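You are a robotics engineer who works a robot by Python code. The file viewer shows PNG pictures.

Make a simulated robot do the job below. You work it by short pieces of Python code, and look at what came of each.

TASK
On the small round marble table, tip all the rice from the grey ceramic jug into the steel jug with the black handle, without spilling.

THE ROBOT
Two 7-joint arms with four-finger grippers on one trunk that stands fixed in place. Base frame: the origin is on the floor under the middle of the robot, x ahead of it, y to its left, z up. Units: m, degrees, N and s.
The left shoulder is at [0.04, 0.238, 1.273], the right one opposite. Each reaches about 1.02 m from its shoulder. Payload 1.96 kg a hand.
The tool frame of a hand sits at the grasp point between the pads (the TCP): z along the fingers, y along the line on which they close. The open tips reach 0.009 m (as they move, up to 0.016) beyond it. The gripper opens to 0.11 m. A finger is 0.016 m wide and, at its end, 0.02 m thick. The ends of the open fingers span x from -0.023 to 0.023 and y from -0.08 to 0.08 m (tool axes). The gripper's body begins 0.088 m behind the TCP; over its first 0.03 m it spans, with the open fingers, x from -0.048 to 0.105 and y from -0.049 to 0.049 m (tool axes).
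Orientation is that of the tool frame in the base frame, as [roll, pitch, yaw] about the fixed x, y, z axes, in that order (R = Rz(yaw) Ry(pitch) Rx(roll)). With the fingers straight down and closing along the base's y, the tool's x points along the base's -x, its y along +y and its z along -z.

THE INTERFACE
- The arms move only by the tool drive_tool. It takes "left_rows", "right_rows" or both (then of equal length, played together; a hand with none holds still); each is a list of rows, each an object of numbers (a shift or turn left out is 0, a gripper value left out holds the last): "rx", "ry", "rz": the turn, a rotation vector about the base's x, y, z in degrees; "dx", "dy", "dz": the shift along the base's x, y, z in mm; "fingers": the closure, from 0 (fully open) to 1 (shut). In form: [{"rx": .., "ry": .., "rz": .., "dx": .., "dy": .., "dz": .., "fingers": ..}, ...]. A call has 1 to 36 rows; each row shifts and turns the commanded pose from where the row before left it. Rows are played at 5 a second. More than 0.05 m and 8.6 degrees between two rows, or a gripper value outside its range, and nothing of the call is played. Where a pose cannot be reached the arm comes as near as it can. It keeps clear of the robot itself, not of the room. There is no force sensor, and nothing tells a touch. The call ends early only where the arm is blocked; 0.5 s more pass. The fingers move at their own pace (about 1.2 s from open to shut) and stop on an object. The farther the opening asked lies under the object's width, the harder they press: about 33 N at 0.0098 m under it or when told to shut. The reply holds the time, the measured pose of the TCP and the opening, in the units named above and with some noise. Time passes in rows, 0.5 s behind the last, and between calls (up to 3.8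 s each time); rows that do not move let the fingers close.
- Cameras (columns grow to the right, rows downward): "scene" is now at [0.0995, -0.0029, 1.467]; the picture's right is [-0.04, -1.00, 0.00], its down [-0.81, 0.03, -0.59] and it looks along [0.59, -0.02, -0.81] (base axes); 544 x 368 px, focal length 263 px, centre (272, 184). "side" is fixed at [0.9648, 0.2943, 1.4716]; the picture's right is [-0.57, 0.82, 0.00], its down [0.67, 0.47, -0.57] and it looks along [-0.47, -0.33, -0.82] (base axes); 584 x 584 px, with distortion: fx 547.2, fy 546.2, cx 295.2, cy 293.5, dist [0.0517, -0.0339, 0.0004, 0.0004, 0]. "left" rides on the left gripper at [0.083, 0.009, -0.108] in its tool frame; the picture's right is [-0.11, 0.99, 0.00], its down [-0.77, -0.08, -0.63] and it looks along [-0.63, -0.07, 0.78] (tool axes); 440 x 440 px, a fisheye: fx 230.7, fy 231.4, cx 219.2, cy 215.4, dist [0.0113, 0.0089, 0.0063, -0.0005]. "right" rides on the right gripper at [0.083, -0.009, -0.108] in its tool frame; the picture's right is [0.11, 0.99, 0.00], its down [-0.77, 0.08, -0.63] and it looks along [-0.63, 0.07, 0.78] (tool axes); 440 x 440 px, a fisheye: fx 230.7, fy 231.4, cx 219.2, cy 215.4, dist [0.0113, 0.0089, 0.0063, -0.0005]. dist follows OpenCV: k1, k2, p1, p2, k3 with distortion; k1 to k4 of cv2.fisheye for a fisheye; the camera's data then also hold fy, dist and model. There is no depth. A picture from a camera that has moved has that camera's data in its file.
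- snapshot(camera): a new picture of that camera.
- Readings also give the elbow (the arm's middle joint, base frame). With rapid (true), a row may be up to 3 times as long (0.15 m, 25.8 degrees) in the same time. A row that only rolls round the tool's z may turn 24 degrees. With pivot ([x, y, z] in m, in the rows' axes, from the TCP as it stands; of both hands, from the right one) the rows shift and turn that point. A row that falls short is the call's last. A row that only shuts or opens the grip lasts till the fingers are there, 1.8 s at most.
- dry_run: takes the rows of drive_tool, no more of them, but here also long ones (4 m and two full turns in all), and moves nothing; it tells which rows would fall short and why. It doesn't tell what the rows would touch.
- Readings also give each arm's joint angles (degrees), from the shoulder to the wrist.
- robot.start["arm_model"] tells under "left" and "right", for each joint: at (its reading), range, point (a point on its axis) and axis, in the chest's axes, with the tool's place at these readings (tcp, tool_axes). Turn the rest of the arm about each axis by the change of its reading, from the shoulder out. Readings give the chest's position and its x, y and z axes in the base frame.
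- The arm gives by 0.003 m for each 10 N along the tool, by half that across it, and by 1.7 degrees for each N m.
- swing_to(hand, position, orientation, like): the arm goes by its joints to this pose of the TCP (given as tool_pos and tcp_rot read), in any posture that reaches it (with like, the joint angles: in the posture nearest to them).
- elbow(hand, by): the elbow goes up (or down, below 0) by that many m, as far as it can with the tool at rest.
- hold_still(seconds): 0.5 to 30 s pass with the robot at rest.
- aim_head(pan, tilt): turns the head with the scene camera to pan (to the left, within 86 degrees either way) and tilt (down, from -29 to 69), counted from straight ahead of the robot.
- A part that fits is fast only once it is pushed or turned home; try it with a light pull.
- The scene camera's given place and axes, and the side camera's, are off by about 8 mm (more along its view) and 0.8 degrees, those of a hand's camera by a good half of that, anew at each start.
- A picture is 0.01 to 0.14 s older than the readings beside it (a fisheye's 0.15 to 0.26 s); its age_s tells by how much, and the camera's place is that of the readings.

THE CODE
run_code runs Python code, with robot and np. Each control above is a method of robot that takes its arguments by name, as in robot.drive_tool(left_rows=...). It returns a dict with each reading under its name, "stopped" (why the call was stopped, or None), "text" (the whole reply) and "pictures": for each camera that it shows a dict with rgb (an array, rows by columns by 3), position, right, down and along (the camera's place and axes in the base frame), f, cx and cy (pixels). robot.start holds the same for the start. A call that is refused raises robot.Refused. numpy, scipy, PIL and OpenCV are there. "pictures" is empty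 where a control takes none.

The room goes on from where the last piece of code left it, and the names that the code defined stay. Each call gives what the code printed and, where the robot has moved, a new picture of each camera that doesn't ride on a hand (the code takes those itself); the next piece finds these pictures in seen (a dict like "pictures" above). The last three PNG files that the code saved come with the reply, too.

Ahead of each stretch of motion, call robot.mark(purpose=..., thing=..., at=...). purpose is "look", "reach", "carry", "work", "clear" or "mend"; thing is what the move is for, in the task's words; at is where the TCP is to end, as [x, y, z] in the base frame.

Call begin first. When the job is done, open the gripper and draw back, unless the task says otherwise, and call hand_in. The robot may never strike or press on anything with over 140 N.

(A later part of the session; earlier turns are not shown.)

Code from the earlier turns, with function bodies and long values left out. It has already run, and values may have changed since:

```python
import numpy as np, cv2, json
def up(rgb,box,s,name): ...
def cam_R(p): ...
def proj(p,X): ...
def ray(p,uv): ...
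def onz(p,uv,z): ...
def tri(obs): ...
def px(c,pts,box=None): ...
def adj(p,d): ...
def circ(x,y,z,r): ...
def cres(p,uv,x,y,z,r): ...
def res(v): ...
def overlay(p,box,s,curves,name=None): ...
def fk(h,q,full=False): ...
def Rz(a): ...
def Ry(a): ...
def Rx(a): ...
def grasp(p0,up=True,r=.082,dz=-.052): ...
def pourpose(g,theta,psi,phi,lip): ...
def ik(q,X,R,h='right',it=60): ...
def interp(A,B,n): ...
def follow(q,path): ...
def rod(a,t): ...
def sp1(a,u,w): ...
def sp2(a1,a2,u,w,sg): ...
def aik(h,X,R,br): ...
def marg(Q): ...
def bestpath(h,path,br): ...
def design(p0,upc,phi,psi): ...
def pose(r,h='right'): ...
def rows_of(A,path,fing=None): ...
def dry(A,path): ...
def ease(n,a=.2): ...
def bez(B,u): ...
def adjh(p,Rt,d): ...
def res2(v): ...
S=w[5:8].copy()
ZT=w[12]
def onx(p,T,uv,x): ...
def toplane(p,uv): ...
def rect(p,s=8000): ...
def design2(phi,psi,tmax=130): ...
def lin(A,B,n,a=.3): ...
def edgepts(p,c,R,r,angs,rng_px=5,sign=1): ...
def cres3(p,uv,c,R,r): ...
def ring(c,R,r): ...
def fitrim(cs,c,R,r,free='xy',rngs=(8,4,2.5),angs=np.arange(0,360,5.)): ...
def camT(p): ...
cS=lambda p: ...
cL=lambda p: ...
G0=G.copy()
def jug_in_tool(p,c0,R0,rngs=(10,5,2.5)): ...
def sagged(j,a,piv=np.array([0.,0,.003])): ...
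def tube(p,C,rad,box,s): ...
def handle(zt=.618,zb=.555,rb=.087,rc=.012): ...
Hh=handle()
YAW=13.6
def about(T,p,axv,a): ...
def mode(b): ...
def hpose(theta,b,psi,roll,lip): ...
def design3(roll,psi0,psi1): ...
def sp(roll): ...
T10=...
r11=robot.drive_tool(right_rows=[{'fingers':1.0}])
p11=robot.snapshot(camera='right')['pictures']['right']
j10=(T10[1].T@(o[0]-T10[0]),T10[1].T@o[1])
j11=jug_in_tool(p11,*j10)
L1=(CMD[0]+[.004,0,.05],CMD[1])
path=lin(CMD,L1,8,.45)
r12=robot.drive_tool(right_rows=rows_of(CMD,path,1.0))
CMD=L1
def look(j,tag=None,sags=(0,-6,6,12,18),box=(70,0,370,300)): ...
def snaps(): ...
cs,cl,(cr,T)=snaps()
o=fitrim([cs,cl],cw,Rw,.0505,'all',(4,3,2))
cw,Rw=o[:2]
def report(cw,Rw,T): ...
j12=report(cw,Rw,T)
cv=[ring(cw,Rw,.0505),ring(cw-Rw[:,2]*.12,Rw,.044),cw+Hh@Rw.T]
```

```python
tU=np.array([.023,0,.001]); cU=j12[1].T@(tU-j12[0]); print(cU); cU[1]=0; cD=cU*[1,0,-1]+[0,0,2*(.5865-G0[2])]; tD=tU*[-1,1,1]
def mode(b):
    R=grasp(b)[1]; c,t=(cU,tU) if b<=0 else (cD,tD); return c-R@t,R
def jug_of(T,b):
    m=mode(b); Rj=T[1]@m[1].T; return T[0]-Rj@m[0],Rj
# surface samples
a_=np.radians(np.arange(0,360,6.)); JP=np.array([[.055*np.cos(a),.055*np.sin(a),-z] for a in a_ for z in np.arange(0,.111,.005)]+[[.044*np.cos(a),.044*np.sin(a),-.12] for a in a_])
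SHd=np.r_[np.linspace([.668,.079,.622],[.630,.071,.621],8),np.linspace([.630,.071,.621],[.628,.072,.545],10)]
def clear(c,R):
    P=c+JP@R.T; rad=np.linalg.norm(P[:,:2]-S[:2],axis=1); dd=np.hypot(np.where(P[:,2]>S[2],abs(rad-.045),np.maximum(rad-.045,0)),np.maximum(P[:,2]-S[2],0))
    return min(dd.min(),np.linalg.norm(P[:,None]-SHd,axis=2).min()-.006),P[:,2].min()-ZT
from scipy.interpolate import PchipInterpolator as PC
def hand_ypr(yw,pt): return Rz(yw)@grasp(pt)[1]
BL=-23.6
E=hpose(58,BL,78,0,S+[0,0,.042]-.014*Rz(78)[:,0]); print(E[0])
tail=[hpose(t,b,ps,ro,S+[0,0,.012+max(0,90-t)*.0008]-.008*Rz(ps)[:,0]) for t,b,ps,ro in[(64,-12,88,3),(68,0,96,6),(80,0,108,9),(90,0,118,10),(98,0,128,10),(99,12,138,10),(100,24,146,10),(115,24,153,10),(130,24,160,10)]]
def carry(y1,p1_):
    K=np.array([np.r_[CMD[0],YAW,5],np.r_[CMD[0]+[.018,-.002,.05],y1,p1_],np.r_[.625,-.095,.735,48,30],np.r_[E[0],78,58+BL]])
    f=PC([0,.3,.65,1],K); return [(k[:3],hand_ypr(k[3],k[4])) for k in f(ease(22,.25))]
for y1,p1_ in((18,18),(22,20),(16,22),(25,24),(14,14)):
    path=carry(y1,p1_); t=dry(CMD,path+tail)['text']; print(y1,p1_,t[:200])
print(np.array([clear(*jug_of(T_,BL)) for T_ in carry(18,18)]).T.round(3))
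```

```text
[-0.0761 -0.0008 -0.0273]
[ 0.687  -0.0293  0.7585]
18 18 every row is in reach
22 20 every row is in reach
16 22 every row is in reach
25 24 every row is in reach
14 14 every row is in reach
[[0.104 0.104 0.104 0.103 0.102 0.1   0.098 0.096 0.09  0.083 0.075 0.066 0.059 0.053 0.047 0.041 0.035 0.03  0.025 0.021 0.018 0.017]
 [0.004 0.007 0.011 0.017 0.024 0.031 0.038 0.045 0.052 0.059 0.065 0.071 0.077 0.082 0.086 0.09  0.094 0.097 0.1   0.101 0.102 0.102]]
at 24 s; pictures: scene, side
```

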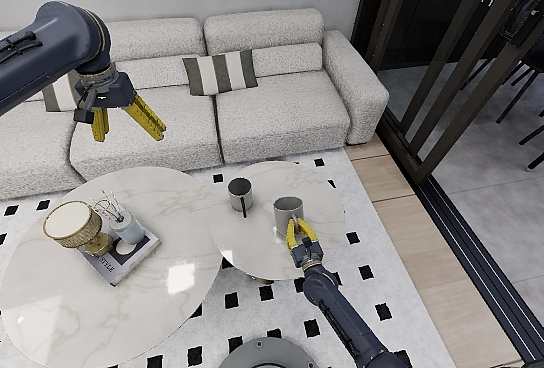

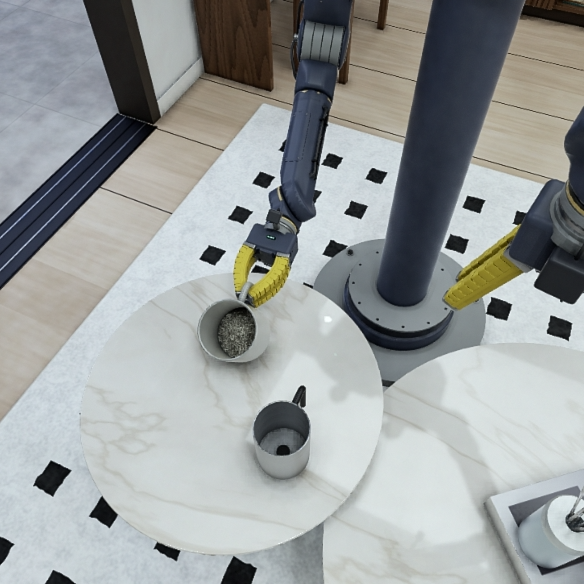

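```python
K=np.array([np.r_[CMD[0],YAW,5],np.r_[CMD[0]+[.018,-.002,.05],20,19],np.r_[.625,-.095,.735,48,30],np.r_[E[0],78,58+BL]]); f=PC([0,.3,.65,1],K)
pa=[(k[:3],hand_ypr(k[3],k[4])) for k in f(.16*ease(5,.4))]; pb=[(k[:3],hand_ypr(k[3],k[4])) for k in f(.16+.84*ease(20,.25))]
t=dry(CMD,pa+pb+tail)['text']; print(t); assert t.startswith('every')
def measure(j,tag=True,use='sl',rngs=(4,3,2)):
    cs,cl,(cr,T)=snaps(); cams_=[{'s':cs,'l':cl,'r':cr}[k] for k in use]; c=[]
    for a in(0,-5,5):
        jj=sagged(j,a,np.array([0,0,-.005]))
        try: c.append(fitrim(cams_,T[0]+T[1]@jj[0],T[1]@jj[1],.0505,'all',rngs))
        except Exception: pass
    o=max(c,key=lambda o:o[4]-60*o[3]); cw,Rw=o[:2]; j=report(cw,Rw,T); n=Rw[:,2]; dn=np.array([0,0,-1.])+n*n[2]; dn/=np.linalg.norm(dn); lip=cw+.053*dn
    print('  fit',np.round(o[3:],2),'lip-S',lip-S,'clear',np.round(clear(cw,Rw),4))
    if tag:
        cv=[ring(cw,Rw,.0505)]
        overlay(cr,(60,0,380,300),3,cv+[circ(*S,.0444)],'a.png'); u=proj(cs,cw)[0].astype(int); overlay(cs,(u[0]-80,u[1]-75,u[0]+80,u[1]+85),6,cv,'b.png'); u=proj(cl,cw)[0].astype(int); overlay(cl,(u[0]-55,u[1]-60,u[0]+65,u[1]+55),8,cv,'c.png')
    measure.c=(cs,cl,cr,T)
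    return j,cw,Rw,lip
robot.mark(purpose='carry',thing='grey ceramic jug',at=[float(x) for x in E[0]])
r13=robot.drive_tool(right_rows=rows_of(CMD,pa,1.0)); CMD=pa[-1]; print(r13['right_opening'],r13['right_tool_pos'],r13['stopped'])
j13,cw,Rw,lip=measure(j12); bb=np.degrees(np.arctan2(-j13[1][2,2],j13[1][0,2]))
if r13['right_opening']<.003 and abs(bb-BL)<4:
    r14=robot.drive_tool(right_rows=rows_of(CMD,pb,1.0)); CMD=pb[-1]; print(r14['text'])
    j14,cw,Rw,lip=measure(j13)
```

```text
every row is in reach
0.0001 [0.5481, -0.1142, 0.666] None
in tool [0.0164 0.0002 0.0824] [0.9116 0.0019 0.411 ] b=-24.3 | tilt 37.5 dir 15.1
  fit [  0.18 144.  ] lip-S [-0.0412 -0.1683 -0.0085] clear [0.1018 0.0222]
t: 30.2
left_tool_pos: [0.6086, 0.3156, 1.0202]
left_tcp_rot: [-180.0, 0.0, 179.9]
left_opening: 0.1104
left_joint angles: [71.7, 46.8, -66.2, 97.5, 123.9, -127.0, 92.1]
left_elbow: [0.3511, 0.5351, 1.1825]
right_tool_pos: [0.6848, -0.0304, 0.7578]
right_tcp_rot: [179.7, -55.6, 78.2]
right_opening: 0.0001
right_joint angles: [36.2, 12.3, -32.6, 58.9, 100.3, -72.8, 126.5]
right_elbow: [0.3208, -0.3154, 0.9346]
right joints allow a turn about the tool's z of: [50.0, -300.0]
chest position: [0.0007, 0.0002, 1.2723]
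chest axes: [[1.0, 0.0, -0.0001], [0.0, 1.0, 0.0], [0.0001, 0.0, 1.0]]
head pan, tilt: [-2.1, 53.8]
in tool [ 0.0188 -0.0002  0.0826] [0.9214 0.0046 0.3886] b=-22.9 | tilt 57.3 dir 77.7
  fit [  0.19 127.  ] lip-S [-0.0039 -0.0118  0.0431] clear [0.0167 0.1025]
at 30 s; pictures: scene, side, a.png, b.png, c.png
```

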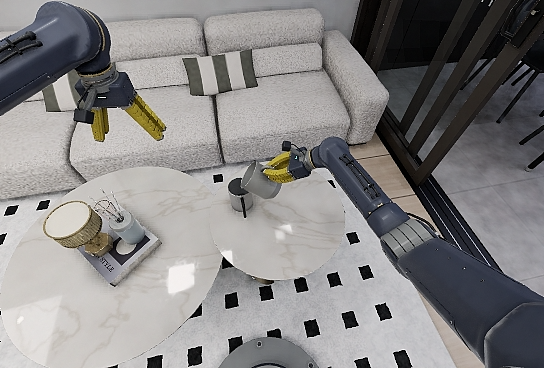

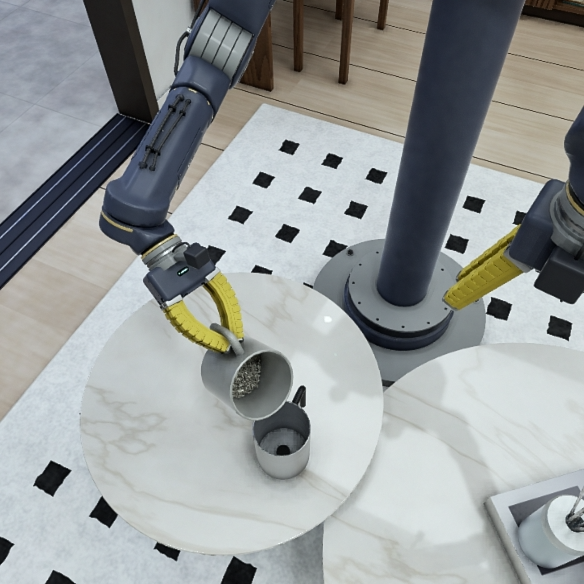

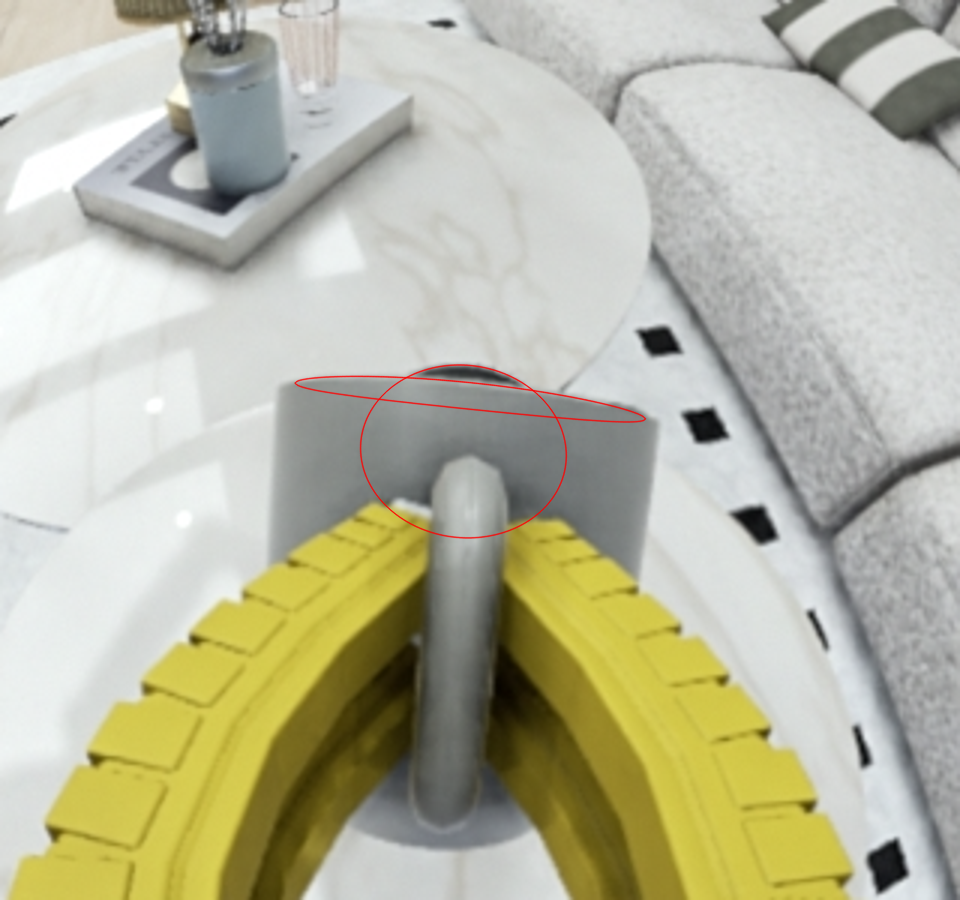

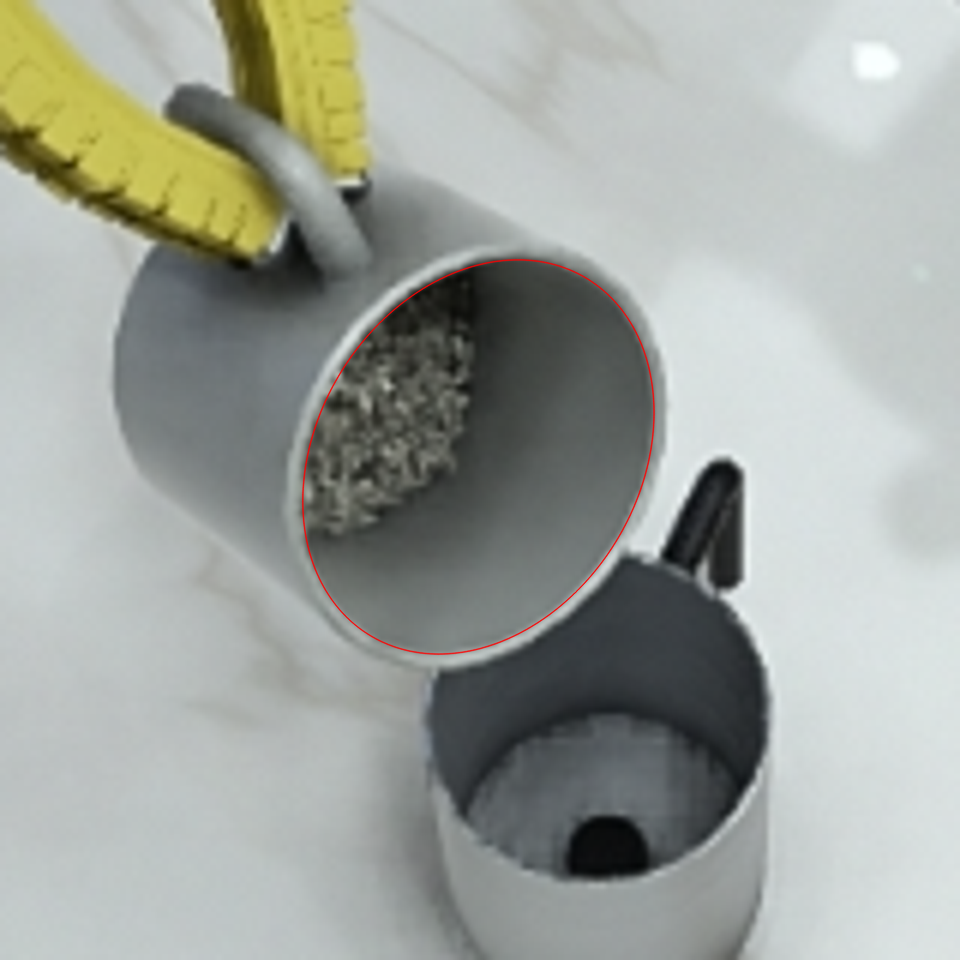

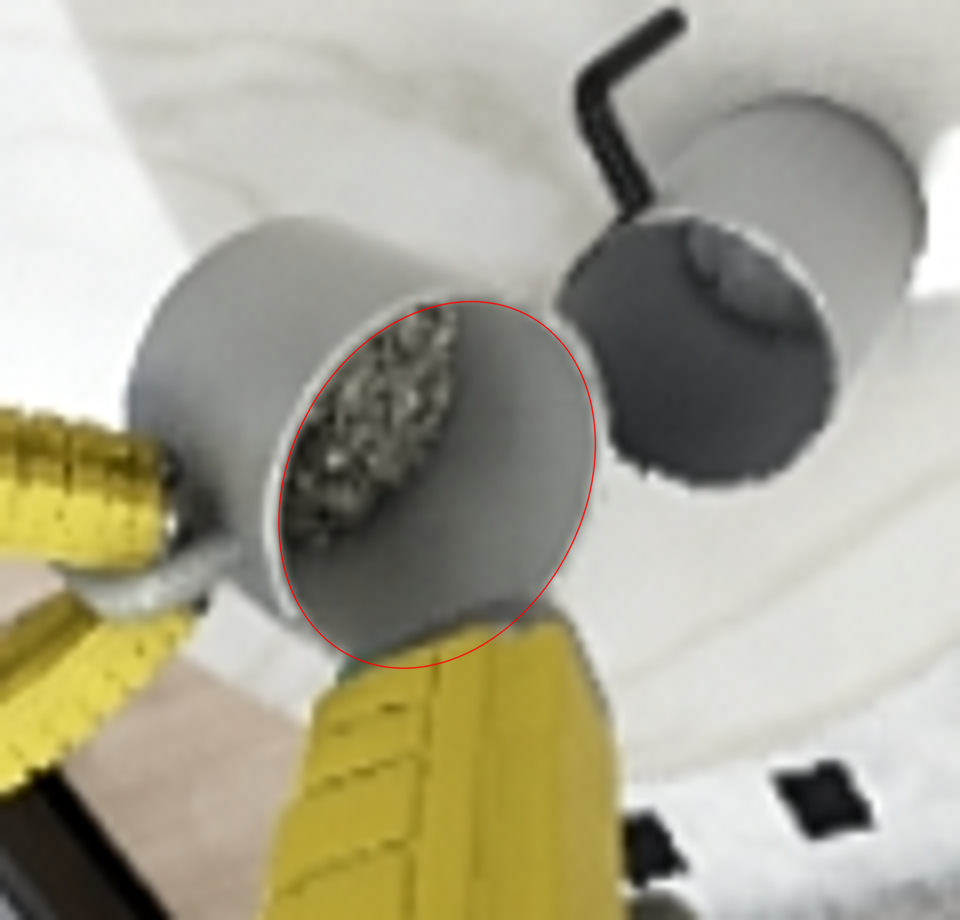

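```python
# state: tilt, b, direction, roll, lip back, lip height, correction xyz
def hp_(s):
    X,R=hpose(s[0],s[1],s[2],s[3],S+[0,0,s[5]]-s[4]*Rz(s[2])[:,0]); return X+s[6:9],R
ST=np.array([58,BL,78,0,.014,.042,0,0,0]); print(hp_(ST)[0]-CMD[0])
def plan(keys,n,a=.3):
    K=np.array([ST]+[np.array(k,float) for k in keys]); pt=K[:,0]+K[:,1]; u=np.r_[0,np.cumsum(abs(np.diff(pt))+.3*abs(np.diff(K[:,2]))+.01)]; f=PC(u/u[-1],K)
    ss=f(np.minimum(ease(n,a),1)); return ss,[hp_(s) for s in ss]
ss,path=plan([[61,-20,82,0,.012,.044,0,0,0],[62,-12,88,1,.010,.044,0,0,0]],9)
print([np.round(clear(*jug_of(path[-1],b)),3) for b in(-23.6,-12,-8)])
t=dry(CMD,path+tail[1:])['text']; print(t); assert t.startswith('every')
robot.mark(purpose='work',thing='rice from the grey ceramic jug into the steel jug',at=[float(x) for x in path[-1][0]])
r15=robot.drive_tool(right_rows=rows_of(CMD,path,1.0)); CMD=path[-1]; ST=ss[-1]; print(r15['right_opening'],r15['right_tool_pos'],r15['right_joint angles'],r15['stopped'])
def jm(b): m=mode(b); return -m[1].T@m[0],m[1].T
j15,cw,Rw,lip=measure(jm(-15),rngs=(5,3,2))
```

```text
[ 0. -0.  0.]
[array([0.022, 0.117]), array([0.021, 0.111]), array([0.019, 0.111])]
every row is in reach
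0.0001 [0.7084, -0.0249, 0.7712] [47.1, 9.6, -41.2, 50.9, 96.1, -83.7, 132.3] None
in tool [ 0.0266 -0.0011  0.0827] [ 0.9593 -0.0014  0.2822] b=-16.4 | tilt 66.4 dir 87.8
  fit [  0.18 122.  ] lip-S [ 0.0002 -0.0182  0.0368] clear [0.0211 0.1114]
at 33 s; pictures: scene, side, a.png, b.png, c.png
```

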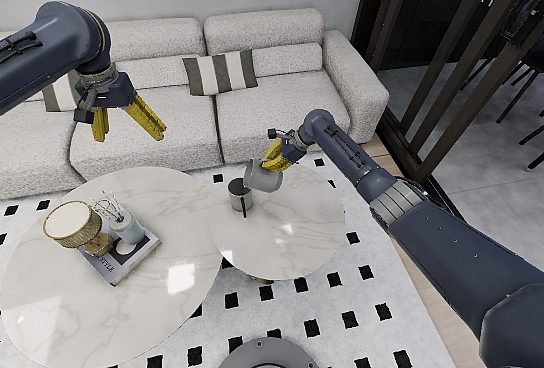

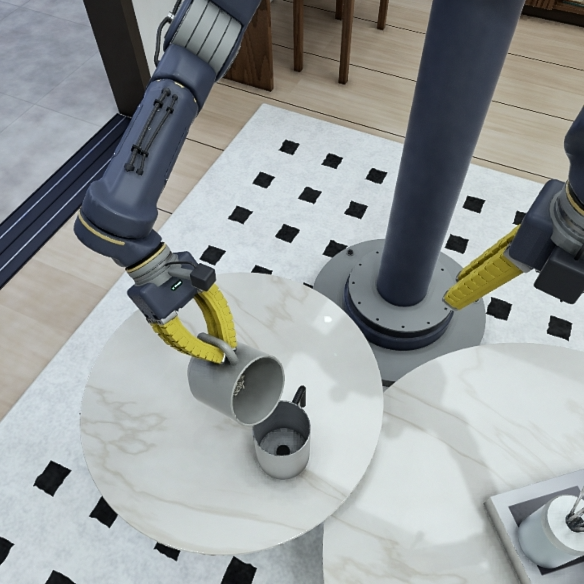

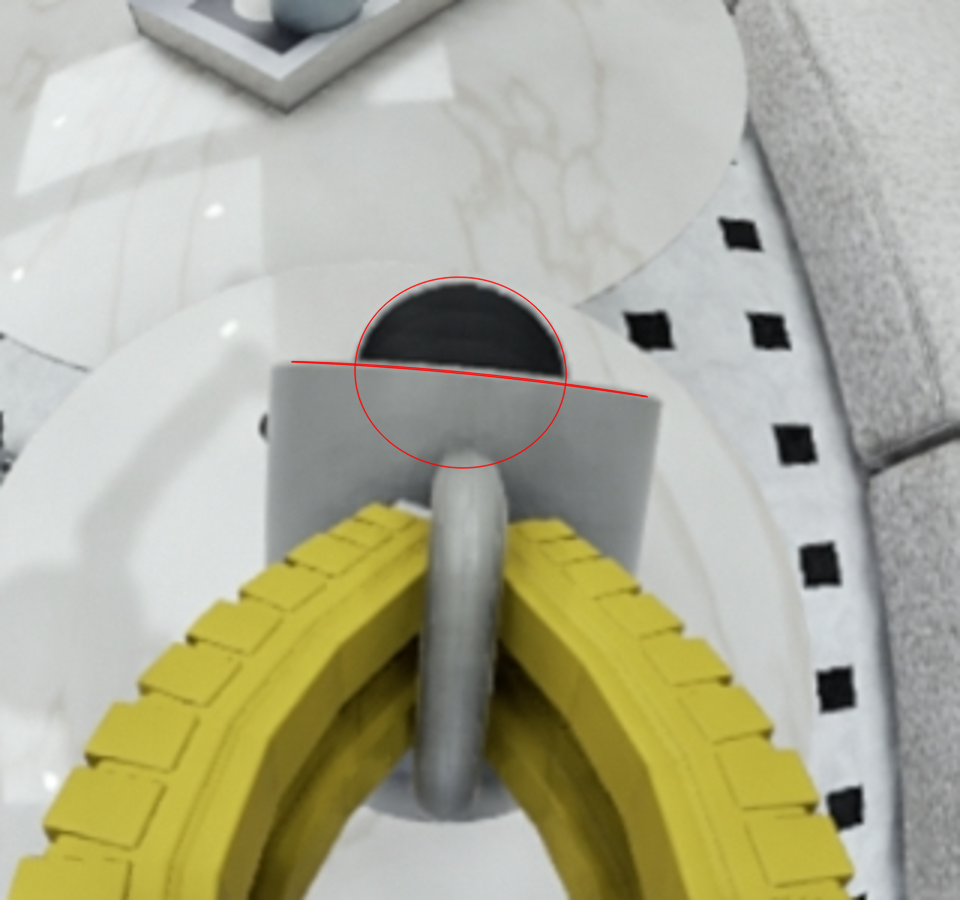

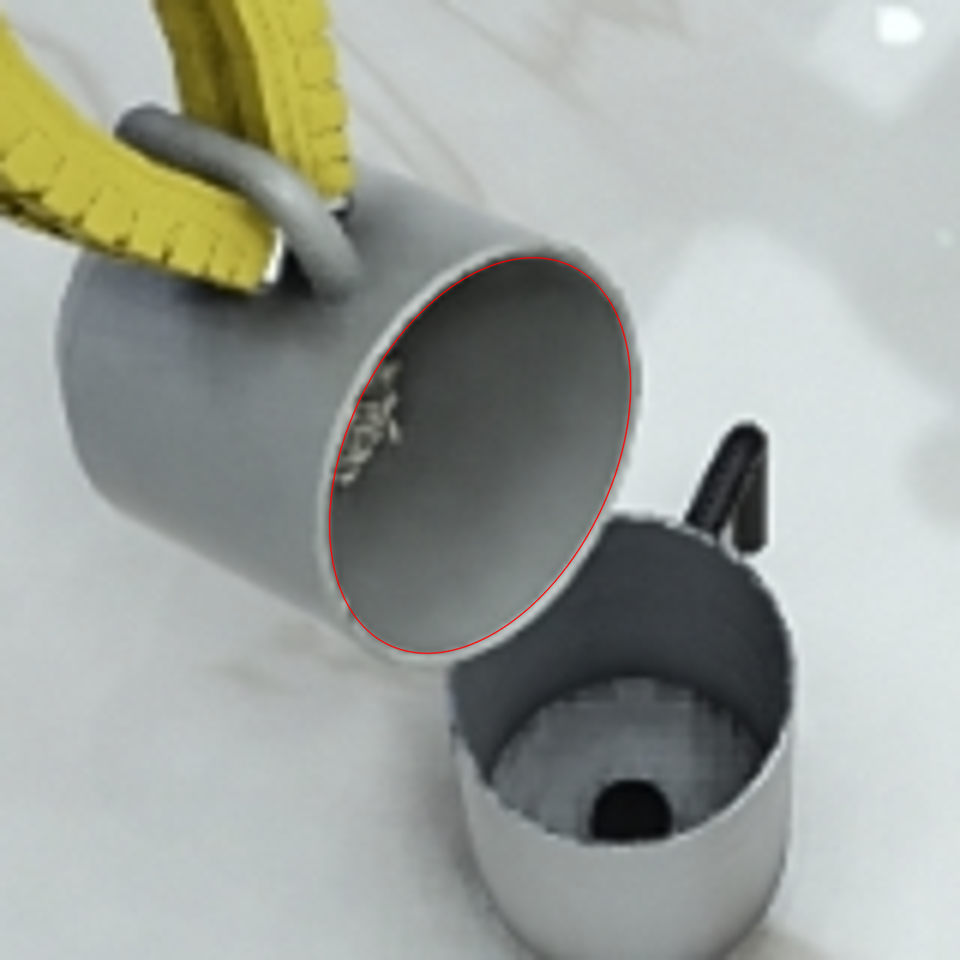

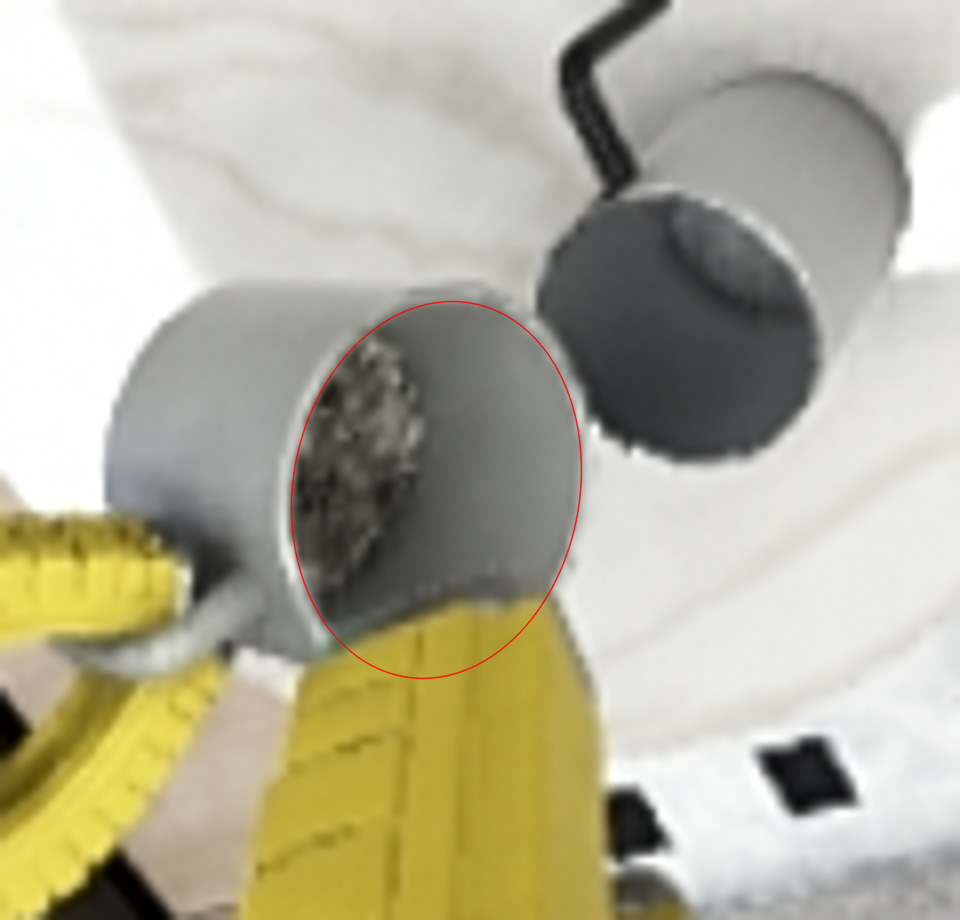

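```python
def resync(j,lip):
    global ST
    b=np.degrees(np.arctan2(-j[1][2,2],j[1][0,2])); s=ST.copy(); s[0]=ST[0]+ST[1]-b; s[1]=b
    dv=Rz(s[2])[:,0]; s[4]=-(lip-S)@dv; s[5]=lip[2]-S[2]; s[6:9]=0; s[6:9]=CMD[0]-hp_(s)[0]; ST=s
    print('state',ST.round(4),'lateral',round((lip-S)@Rz(s[2])[:,1],4))
resync(j15,lip)
ss,path=plan([[68,0,99,5,.011,.036,0,0,0],[78,0,108,8,.010,.028,0,0,0]],14)
print([np.round(clear(*jug_of(path[-1],b)),3) for b in(-8,-4,0,4)],[round(clear(*jug_of(T_,s[1]))[0],3) for T_,s in zip(path,ss)])
t=dry(CMD,path+tail[3:])['text']; print(t); assert t.startswith('every')
robot.mark(purpose='work',thing='rice from the grey ceramic jug into the steel jug',at=[float(x) for x in path[-1][0]])
r16=robot.drive_tool(right_rows=rows_of(CMD,path,1.0)); CMD=path[-1]; ST=ss[-1]; print(r16['right_opening'],r16['right_tool_pos'],r16['right_joint angles'],r16['stopped'])
j16,cw,Rw,lip=measure(jm(0),use='rl',rngs=(10,5,3,2))
```

```text
state [ 66.3932 -16.3932  88.       1.       0.0182   0.0368  -0.       0.0002   0.001 ] lateral -0.0009
[array([0.02 , 0.133]), array([0.02 , 0.129]), array([0.019, 0.124]), array([0.021, 0.126])] [np.float64(0.022), np.float64(0.021), np.float64(0.021), np.float64(0.02), np.float64(0.02), np.float64(0.019), np.float64(0.019), np.float64(0.019), np.float64(0.019), np.float64(0.019), np.float64(0.02), np.float64(0.019), np.float64(0.019), np.float64(0.019)]
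every row is in reach
0.0001 [0.7384, 0.0067, 0.7849] [57.8, 0.2, -54.3, 41.6, 80.0, -89.8, 130.6] None
in tool [ 0.0493 -0.0087  0.0762] [ 0.9992 -0.0071  0.0391] b=-2.2 | tilt 80.1 dir 107.7
  fit [  0.18 119.  ] lip-S [ 0.0084 -0.0108  0.0278] clear [0.02   0.1274]
at 36 s; pictures: scene, side, a.png, b.png, c.png
```

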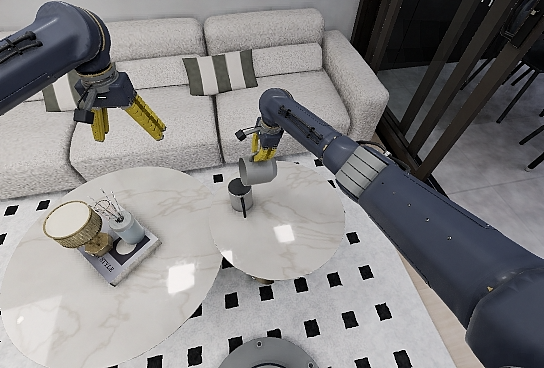

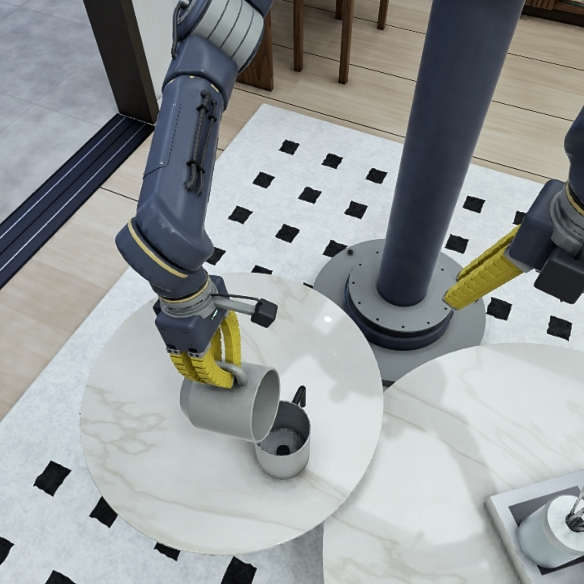

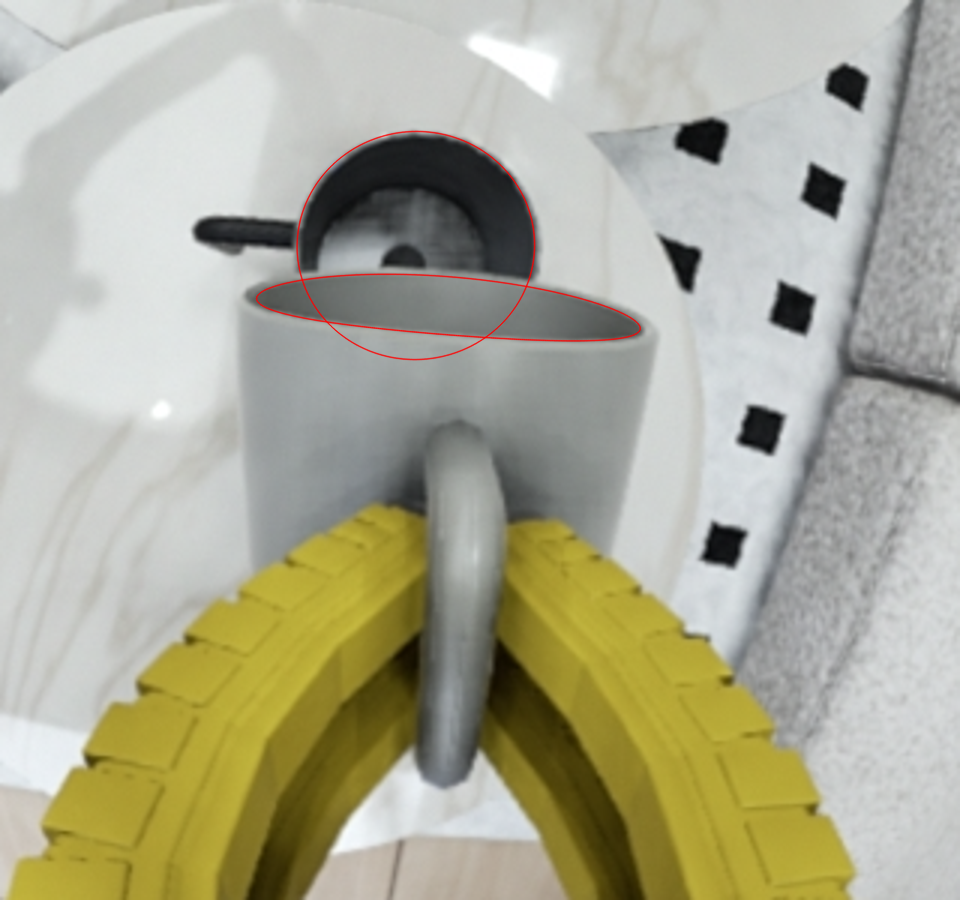

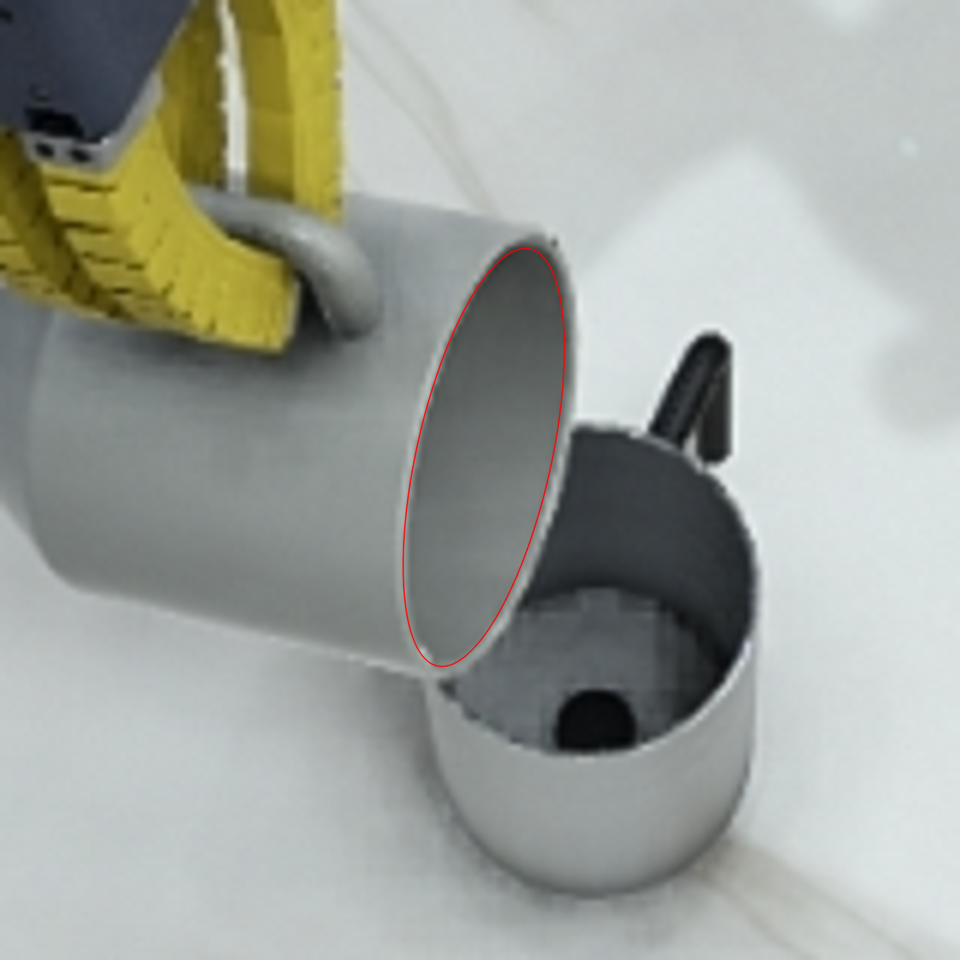

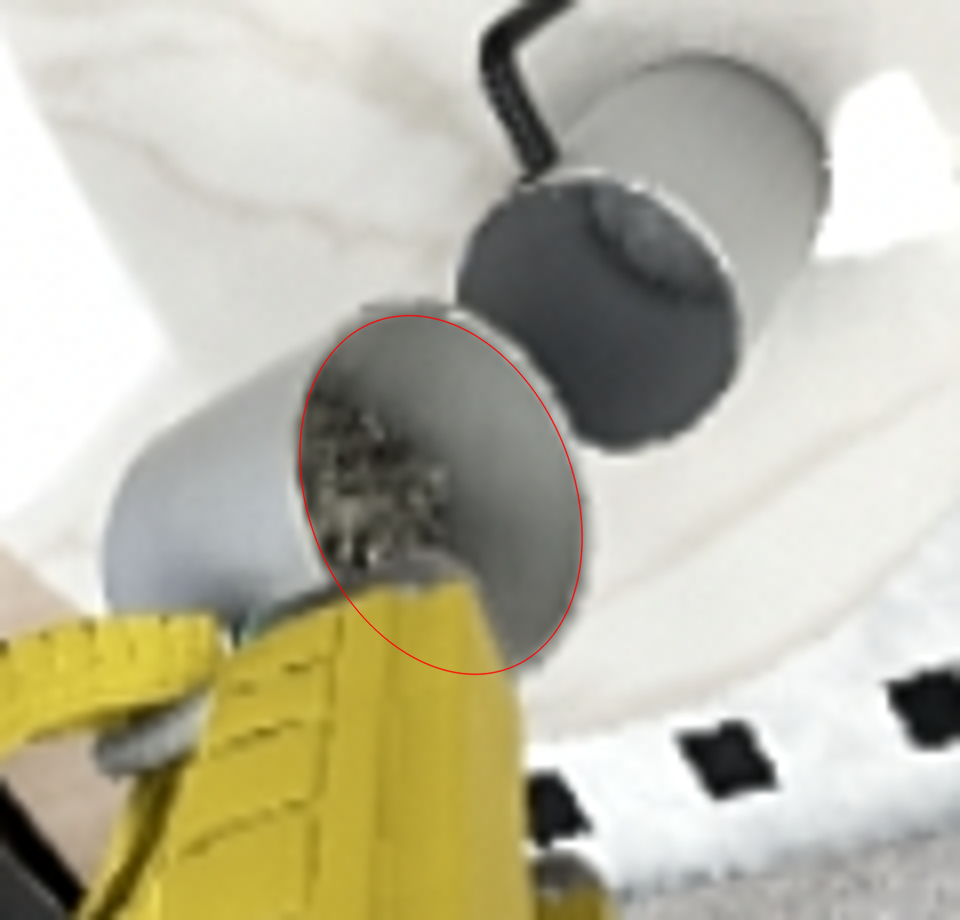

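```python
def step(keys,n,j,lip,bs=(-4,0,4,8),a=.25,go=True):
    global CMD,ST
    resync(j,lip); lat=(lip-S)@Rz(ST[2])[:,1]; c=Rz(-ST[2])@ST[6:9]-[0,lat,0]
    ss,path=plan([list(k)+list(Rz(k[2])@c) for k in keys],n,a)
    print('clear',[round(clear(*jug_of(path[-1],keys[-1][1]+b))[0],3) for b in bs],min(round(clear(*jug_of(T_,s[1]))[0],3) for T_,s in zip(path,ss)))
    t=dry(CMD,path)['text']; print(t); assert t.startswith('every')
    robot.mark(purpose='work',thing='rice from the grey ceramic jug into the steel jug',at=[float(x) for x in path[-1][0]])
    r=robot.drive_tool(right_rows=rows_of(CMD,path,1.0)); CMD=path[-1]; ST=ss[-1]; print(r['t'],r['right_opening'],r['right_tool_pos'],r['right_joint angles'],r['stopped'])
    return r
r17=step([[93,-1.5,122,9,.009,.015]],12,j16,lip)
j17,cw,Rw,lip=measure(j16,use='rl',rngs=(6,3,2))
```

```text
state [ 80.2392  -2.2392 108.       8.       0.0129   0.0278   0.0005  -0.0018  -0.0018] lateral -0.0046
clear [np.float64(0.014), np.float64(0.014), np.float64(0.015), np.float64(0.017)] 0.014
every row is in reach
40.2 0.0001 [0.7376, 0.0407, 0.7862] [59.5, -5.1, -61.3, 40.2, 71.4, -90.4, 124.2] None
in tool [ 0.0551 -0.0129  0.0717] [ 0.9994 -0.0051 -0.0349] b=2.0 | tilt 89.7 dir 122.8
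  fit [  0.23 128.  ] lip-S [-0.0026 -0.0029  0.018 ] clear [0.0159 0.1359]
at 40 s; pictures: scene, side, a.png, b.png, c.png
```

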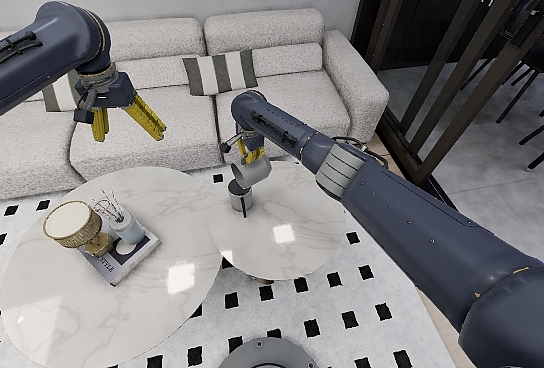

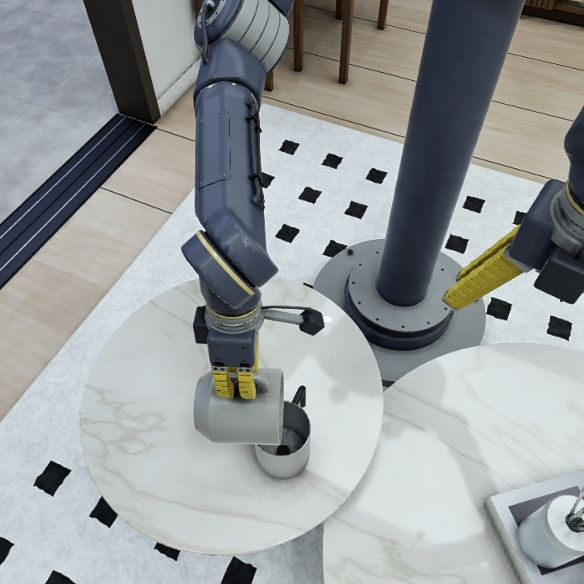

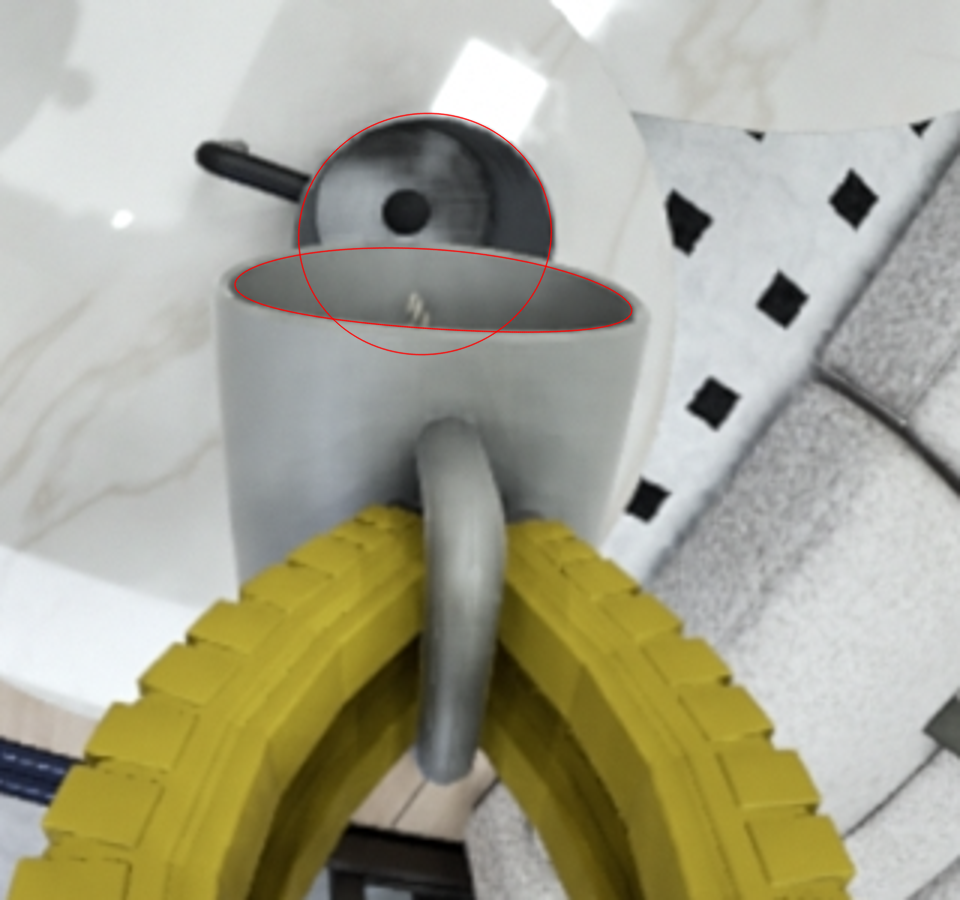

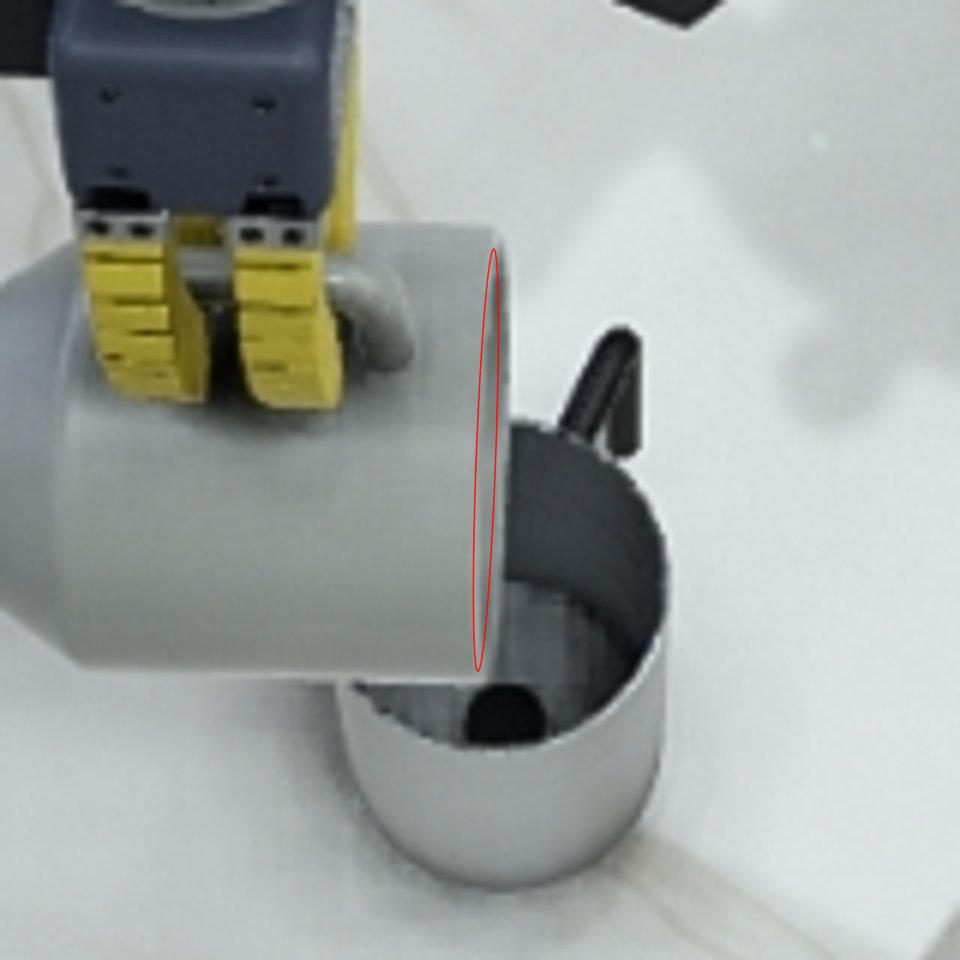

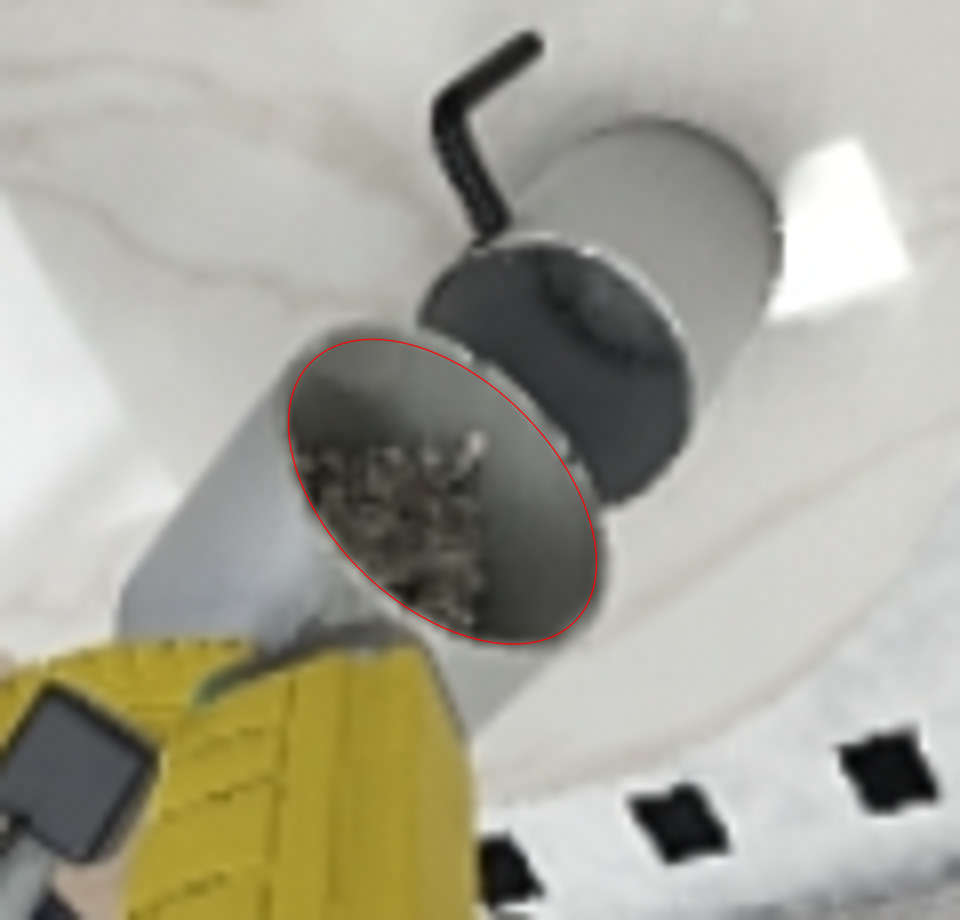

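```python
r18=step([[94.5,7,131,9,.008,.015]],10,j17,lip,bs=(-5,0,5))
j18,cw,Rw,lip=measure(sagged(j17,-5,np.array([-.023,0,0])),use='r',rngs=(8,4,2))
```

```text
state [ 89.5002   1.9998 122.       9.       0.0011   0.018   -0.0058   0.0002  -0.0016] lateral 0.0038
clear [np.float64(0.011), np.float64(0.015), np.float64(0.019)] 0.015
every row is in reach
42.7 0.0001 [0.7454, 0.05, 0.784] [60.1, -7.3, -66.2, 39.6, 64.6, -88.8, 120.7] None
in tool [ 0.0636 -0.0138  0.0593] [ 0.9908 -0.0047 -0.1354] b=7.8 | tilt 93.6 dir 131.4
  fit [ 0.19 61.  ] lip-S [-0.0003 -0.0047  0.0187] clear [0.0193 0.1373]
at 43 s; pictures: scene, side, a.png, b.png, c.png
```

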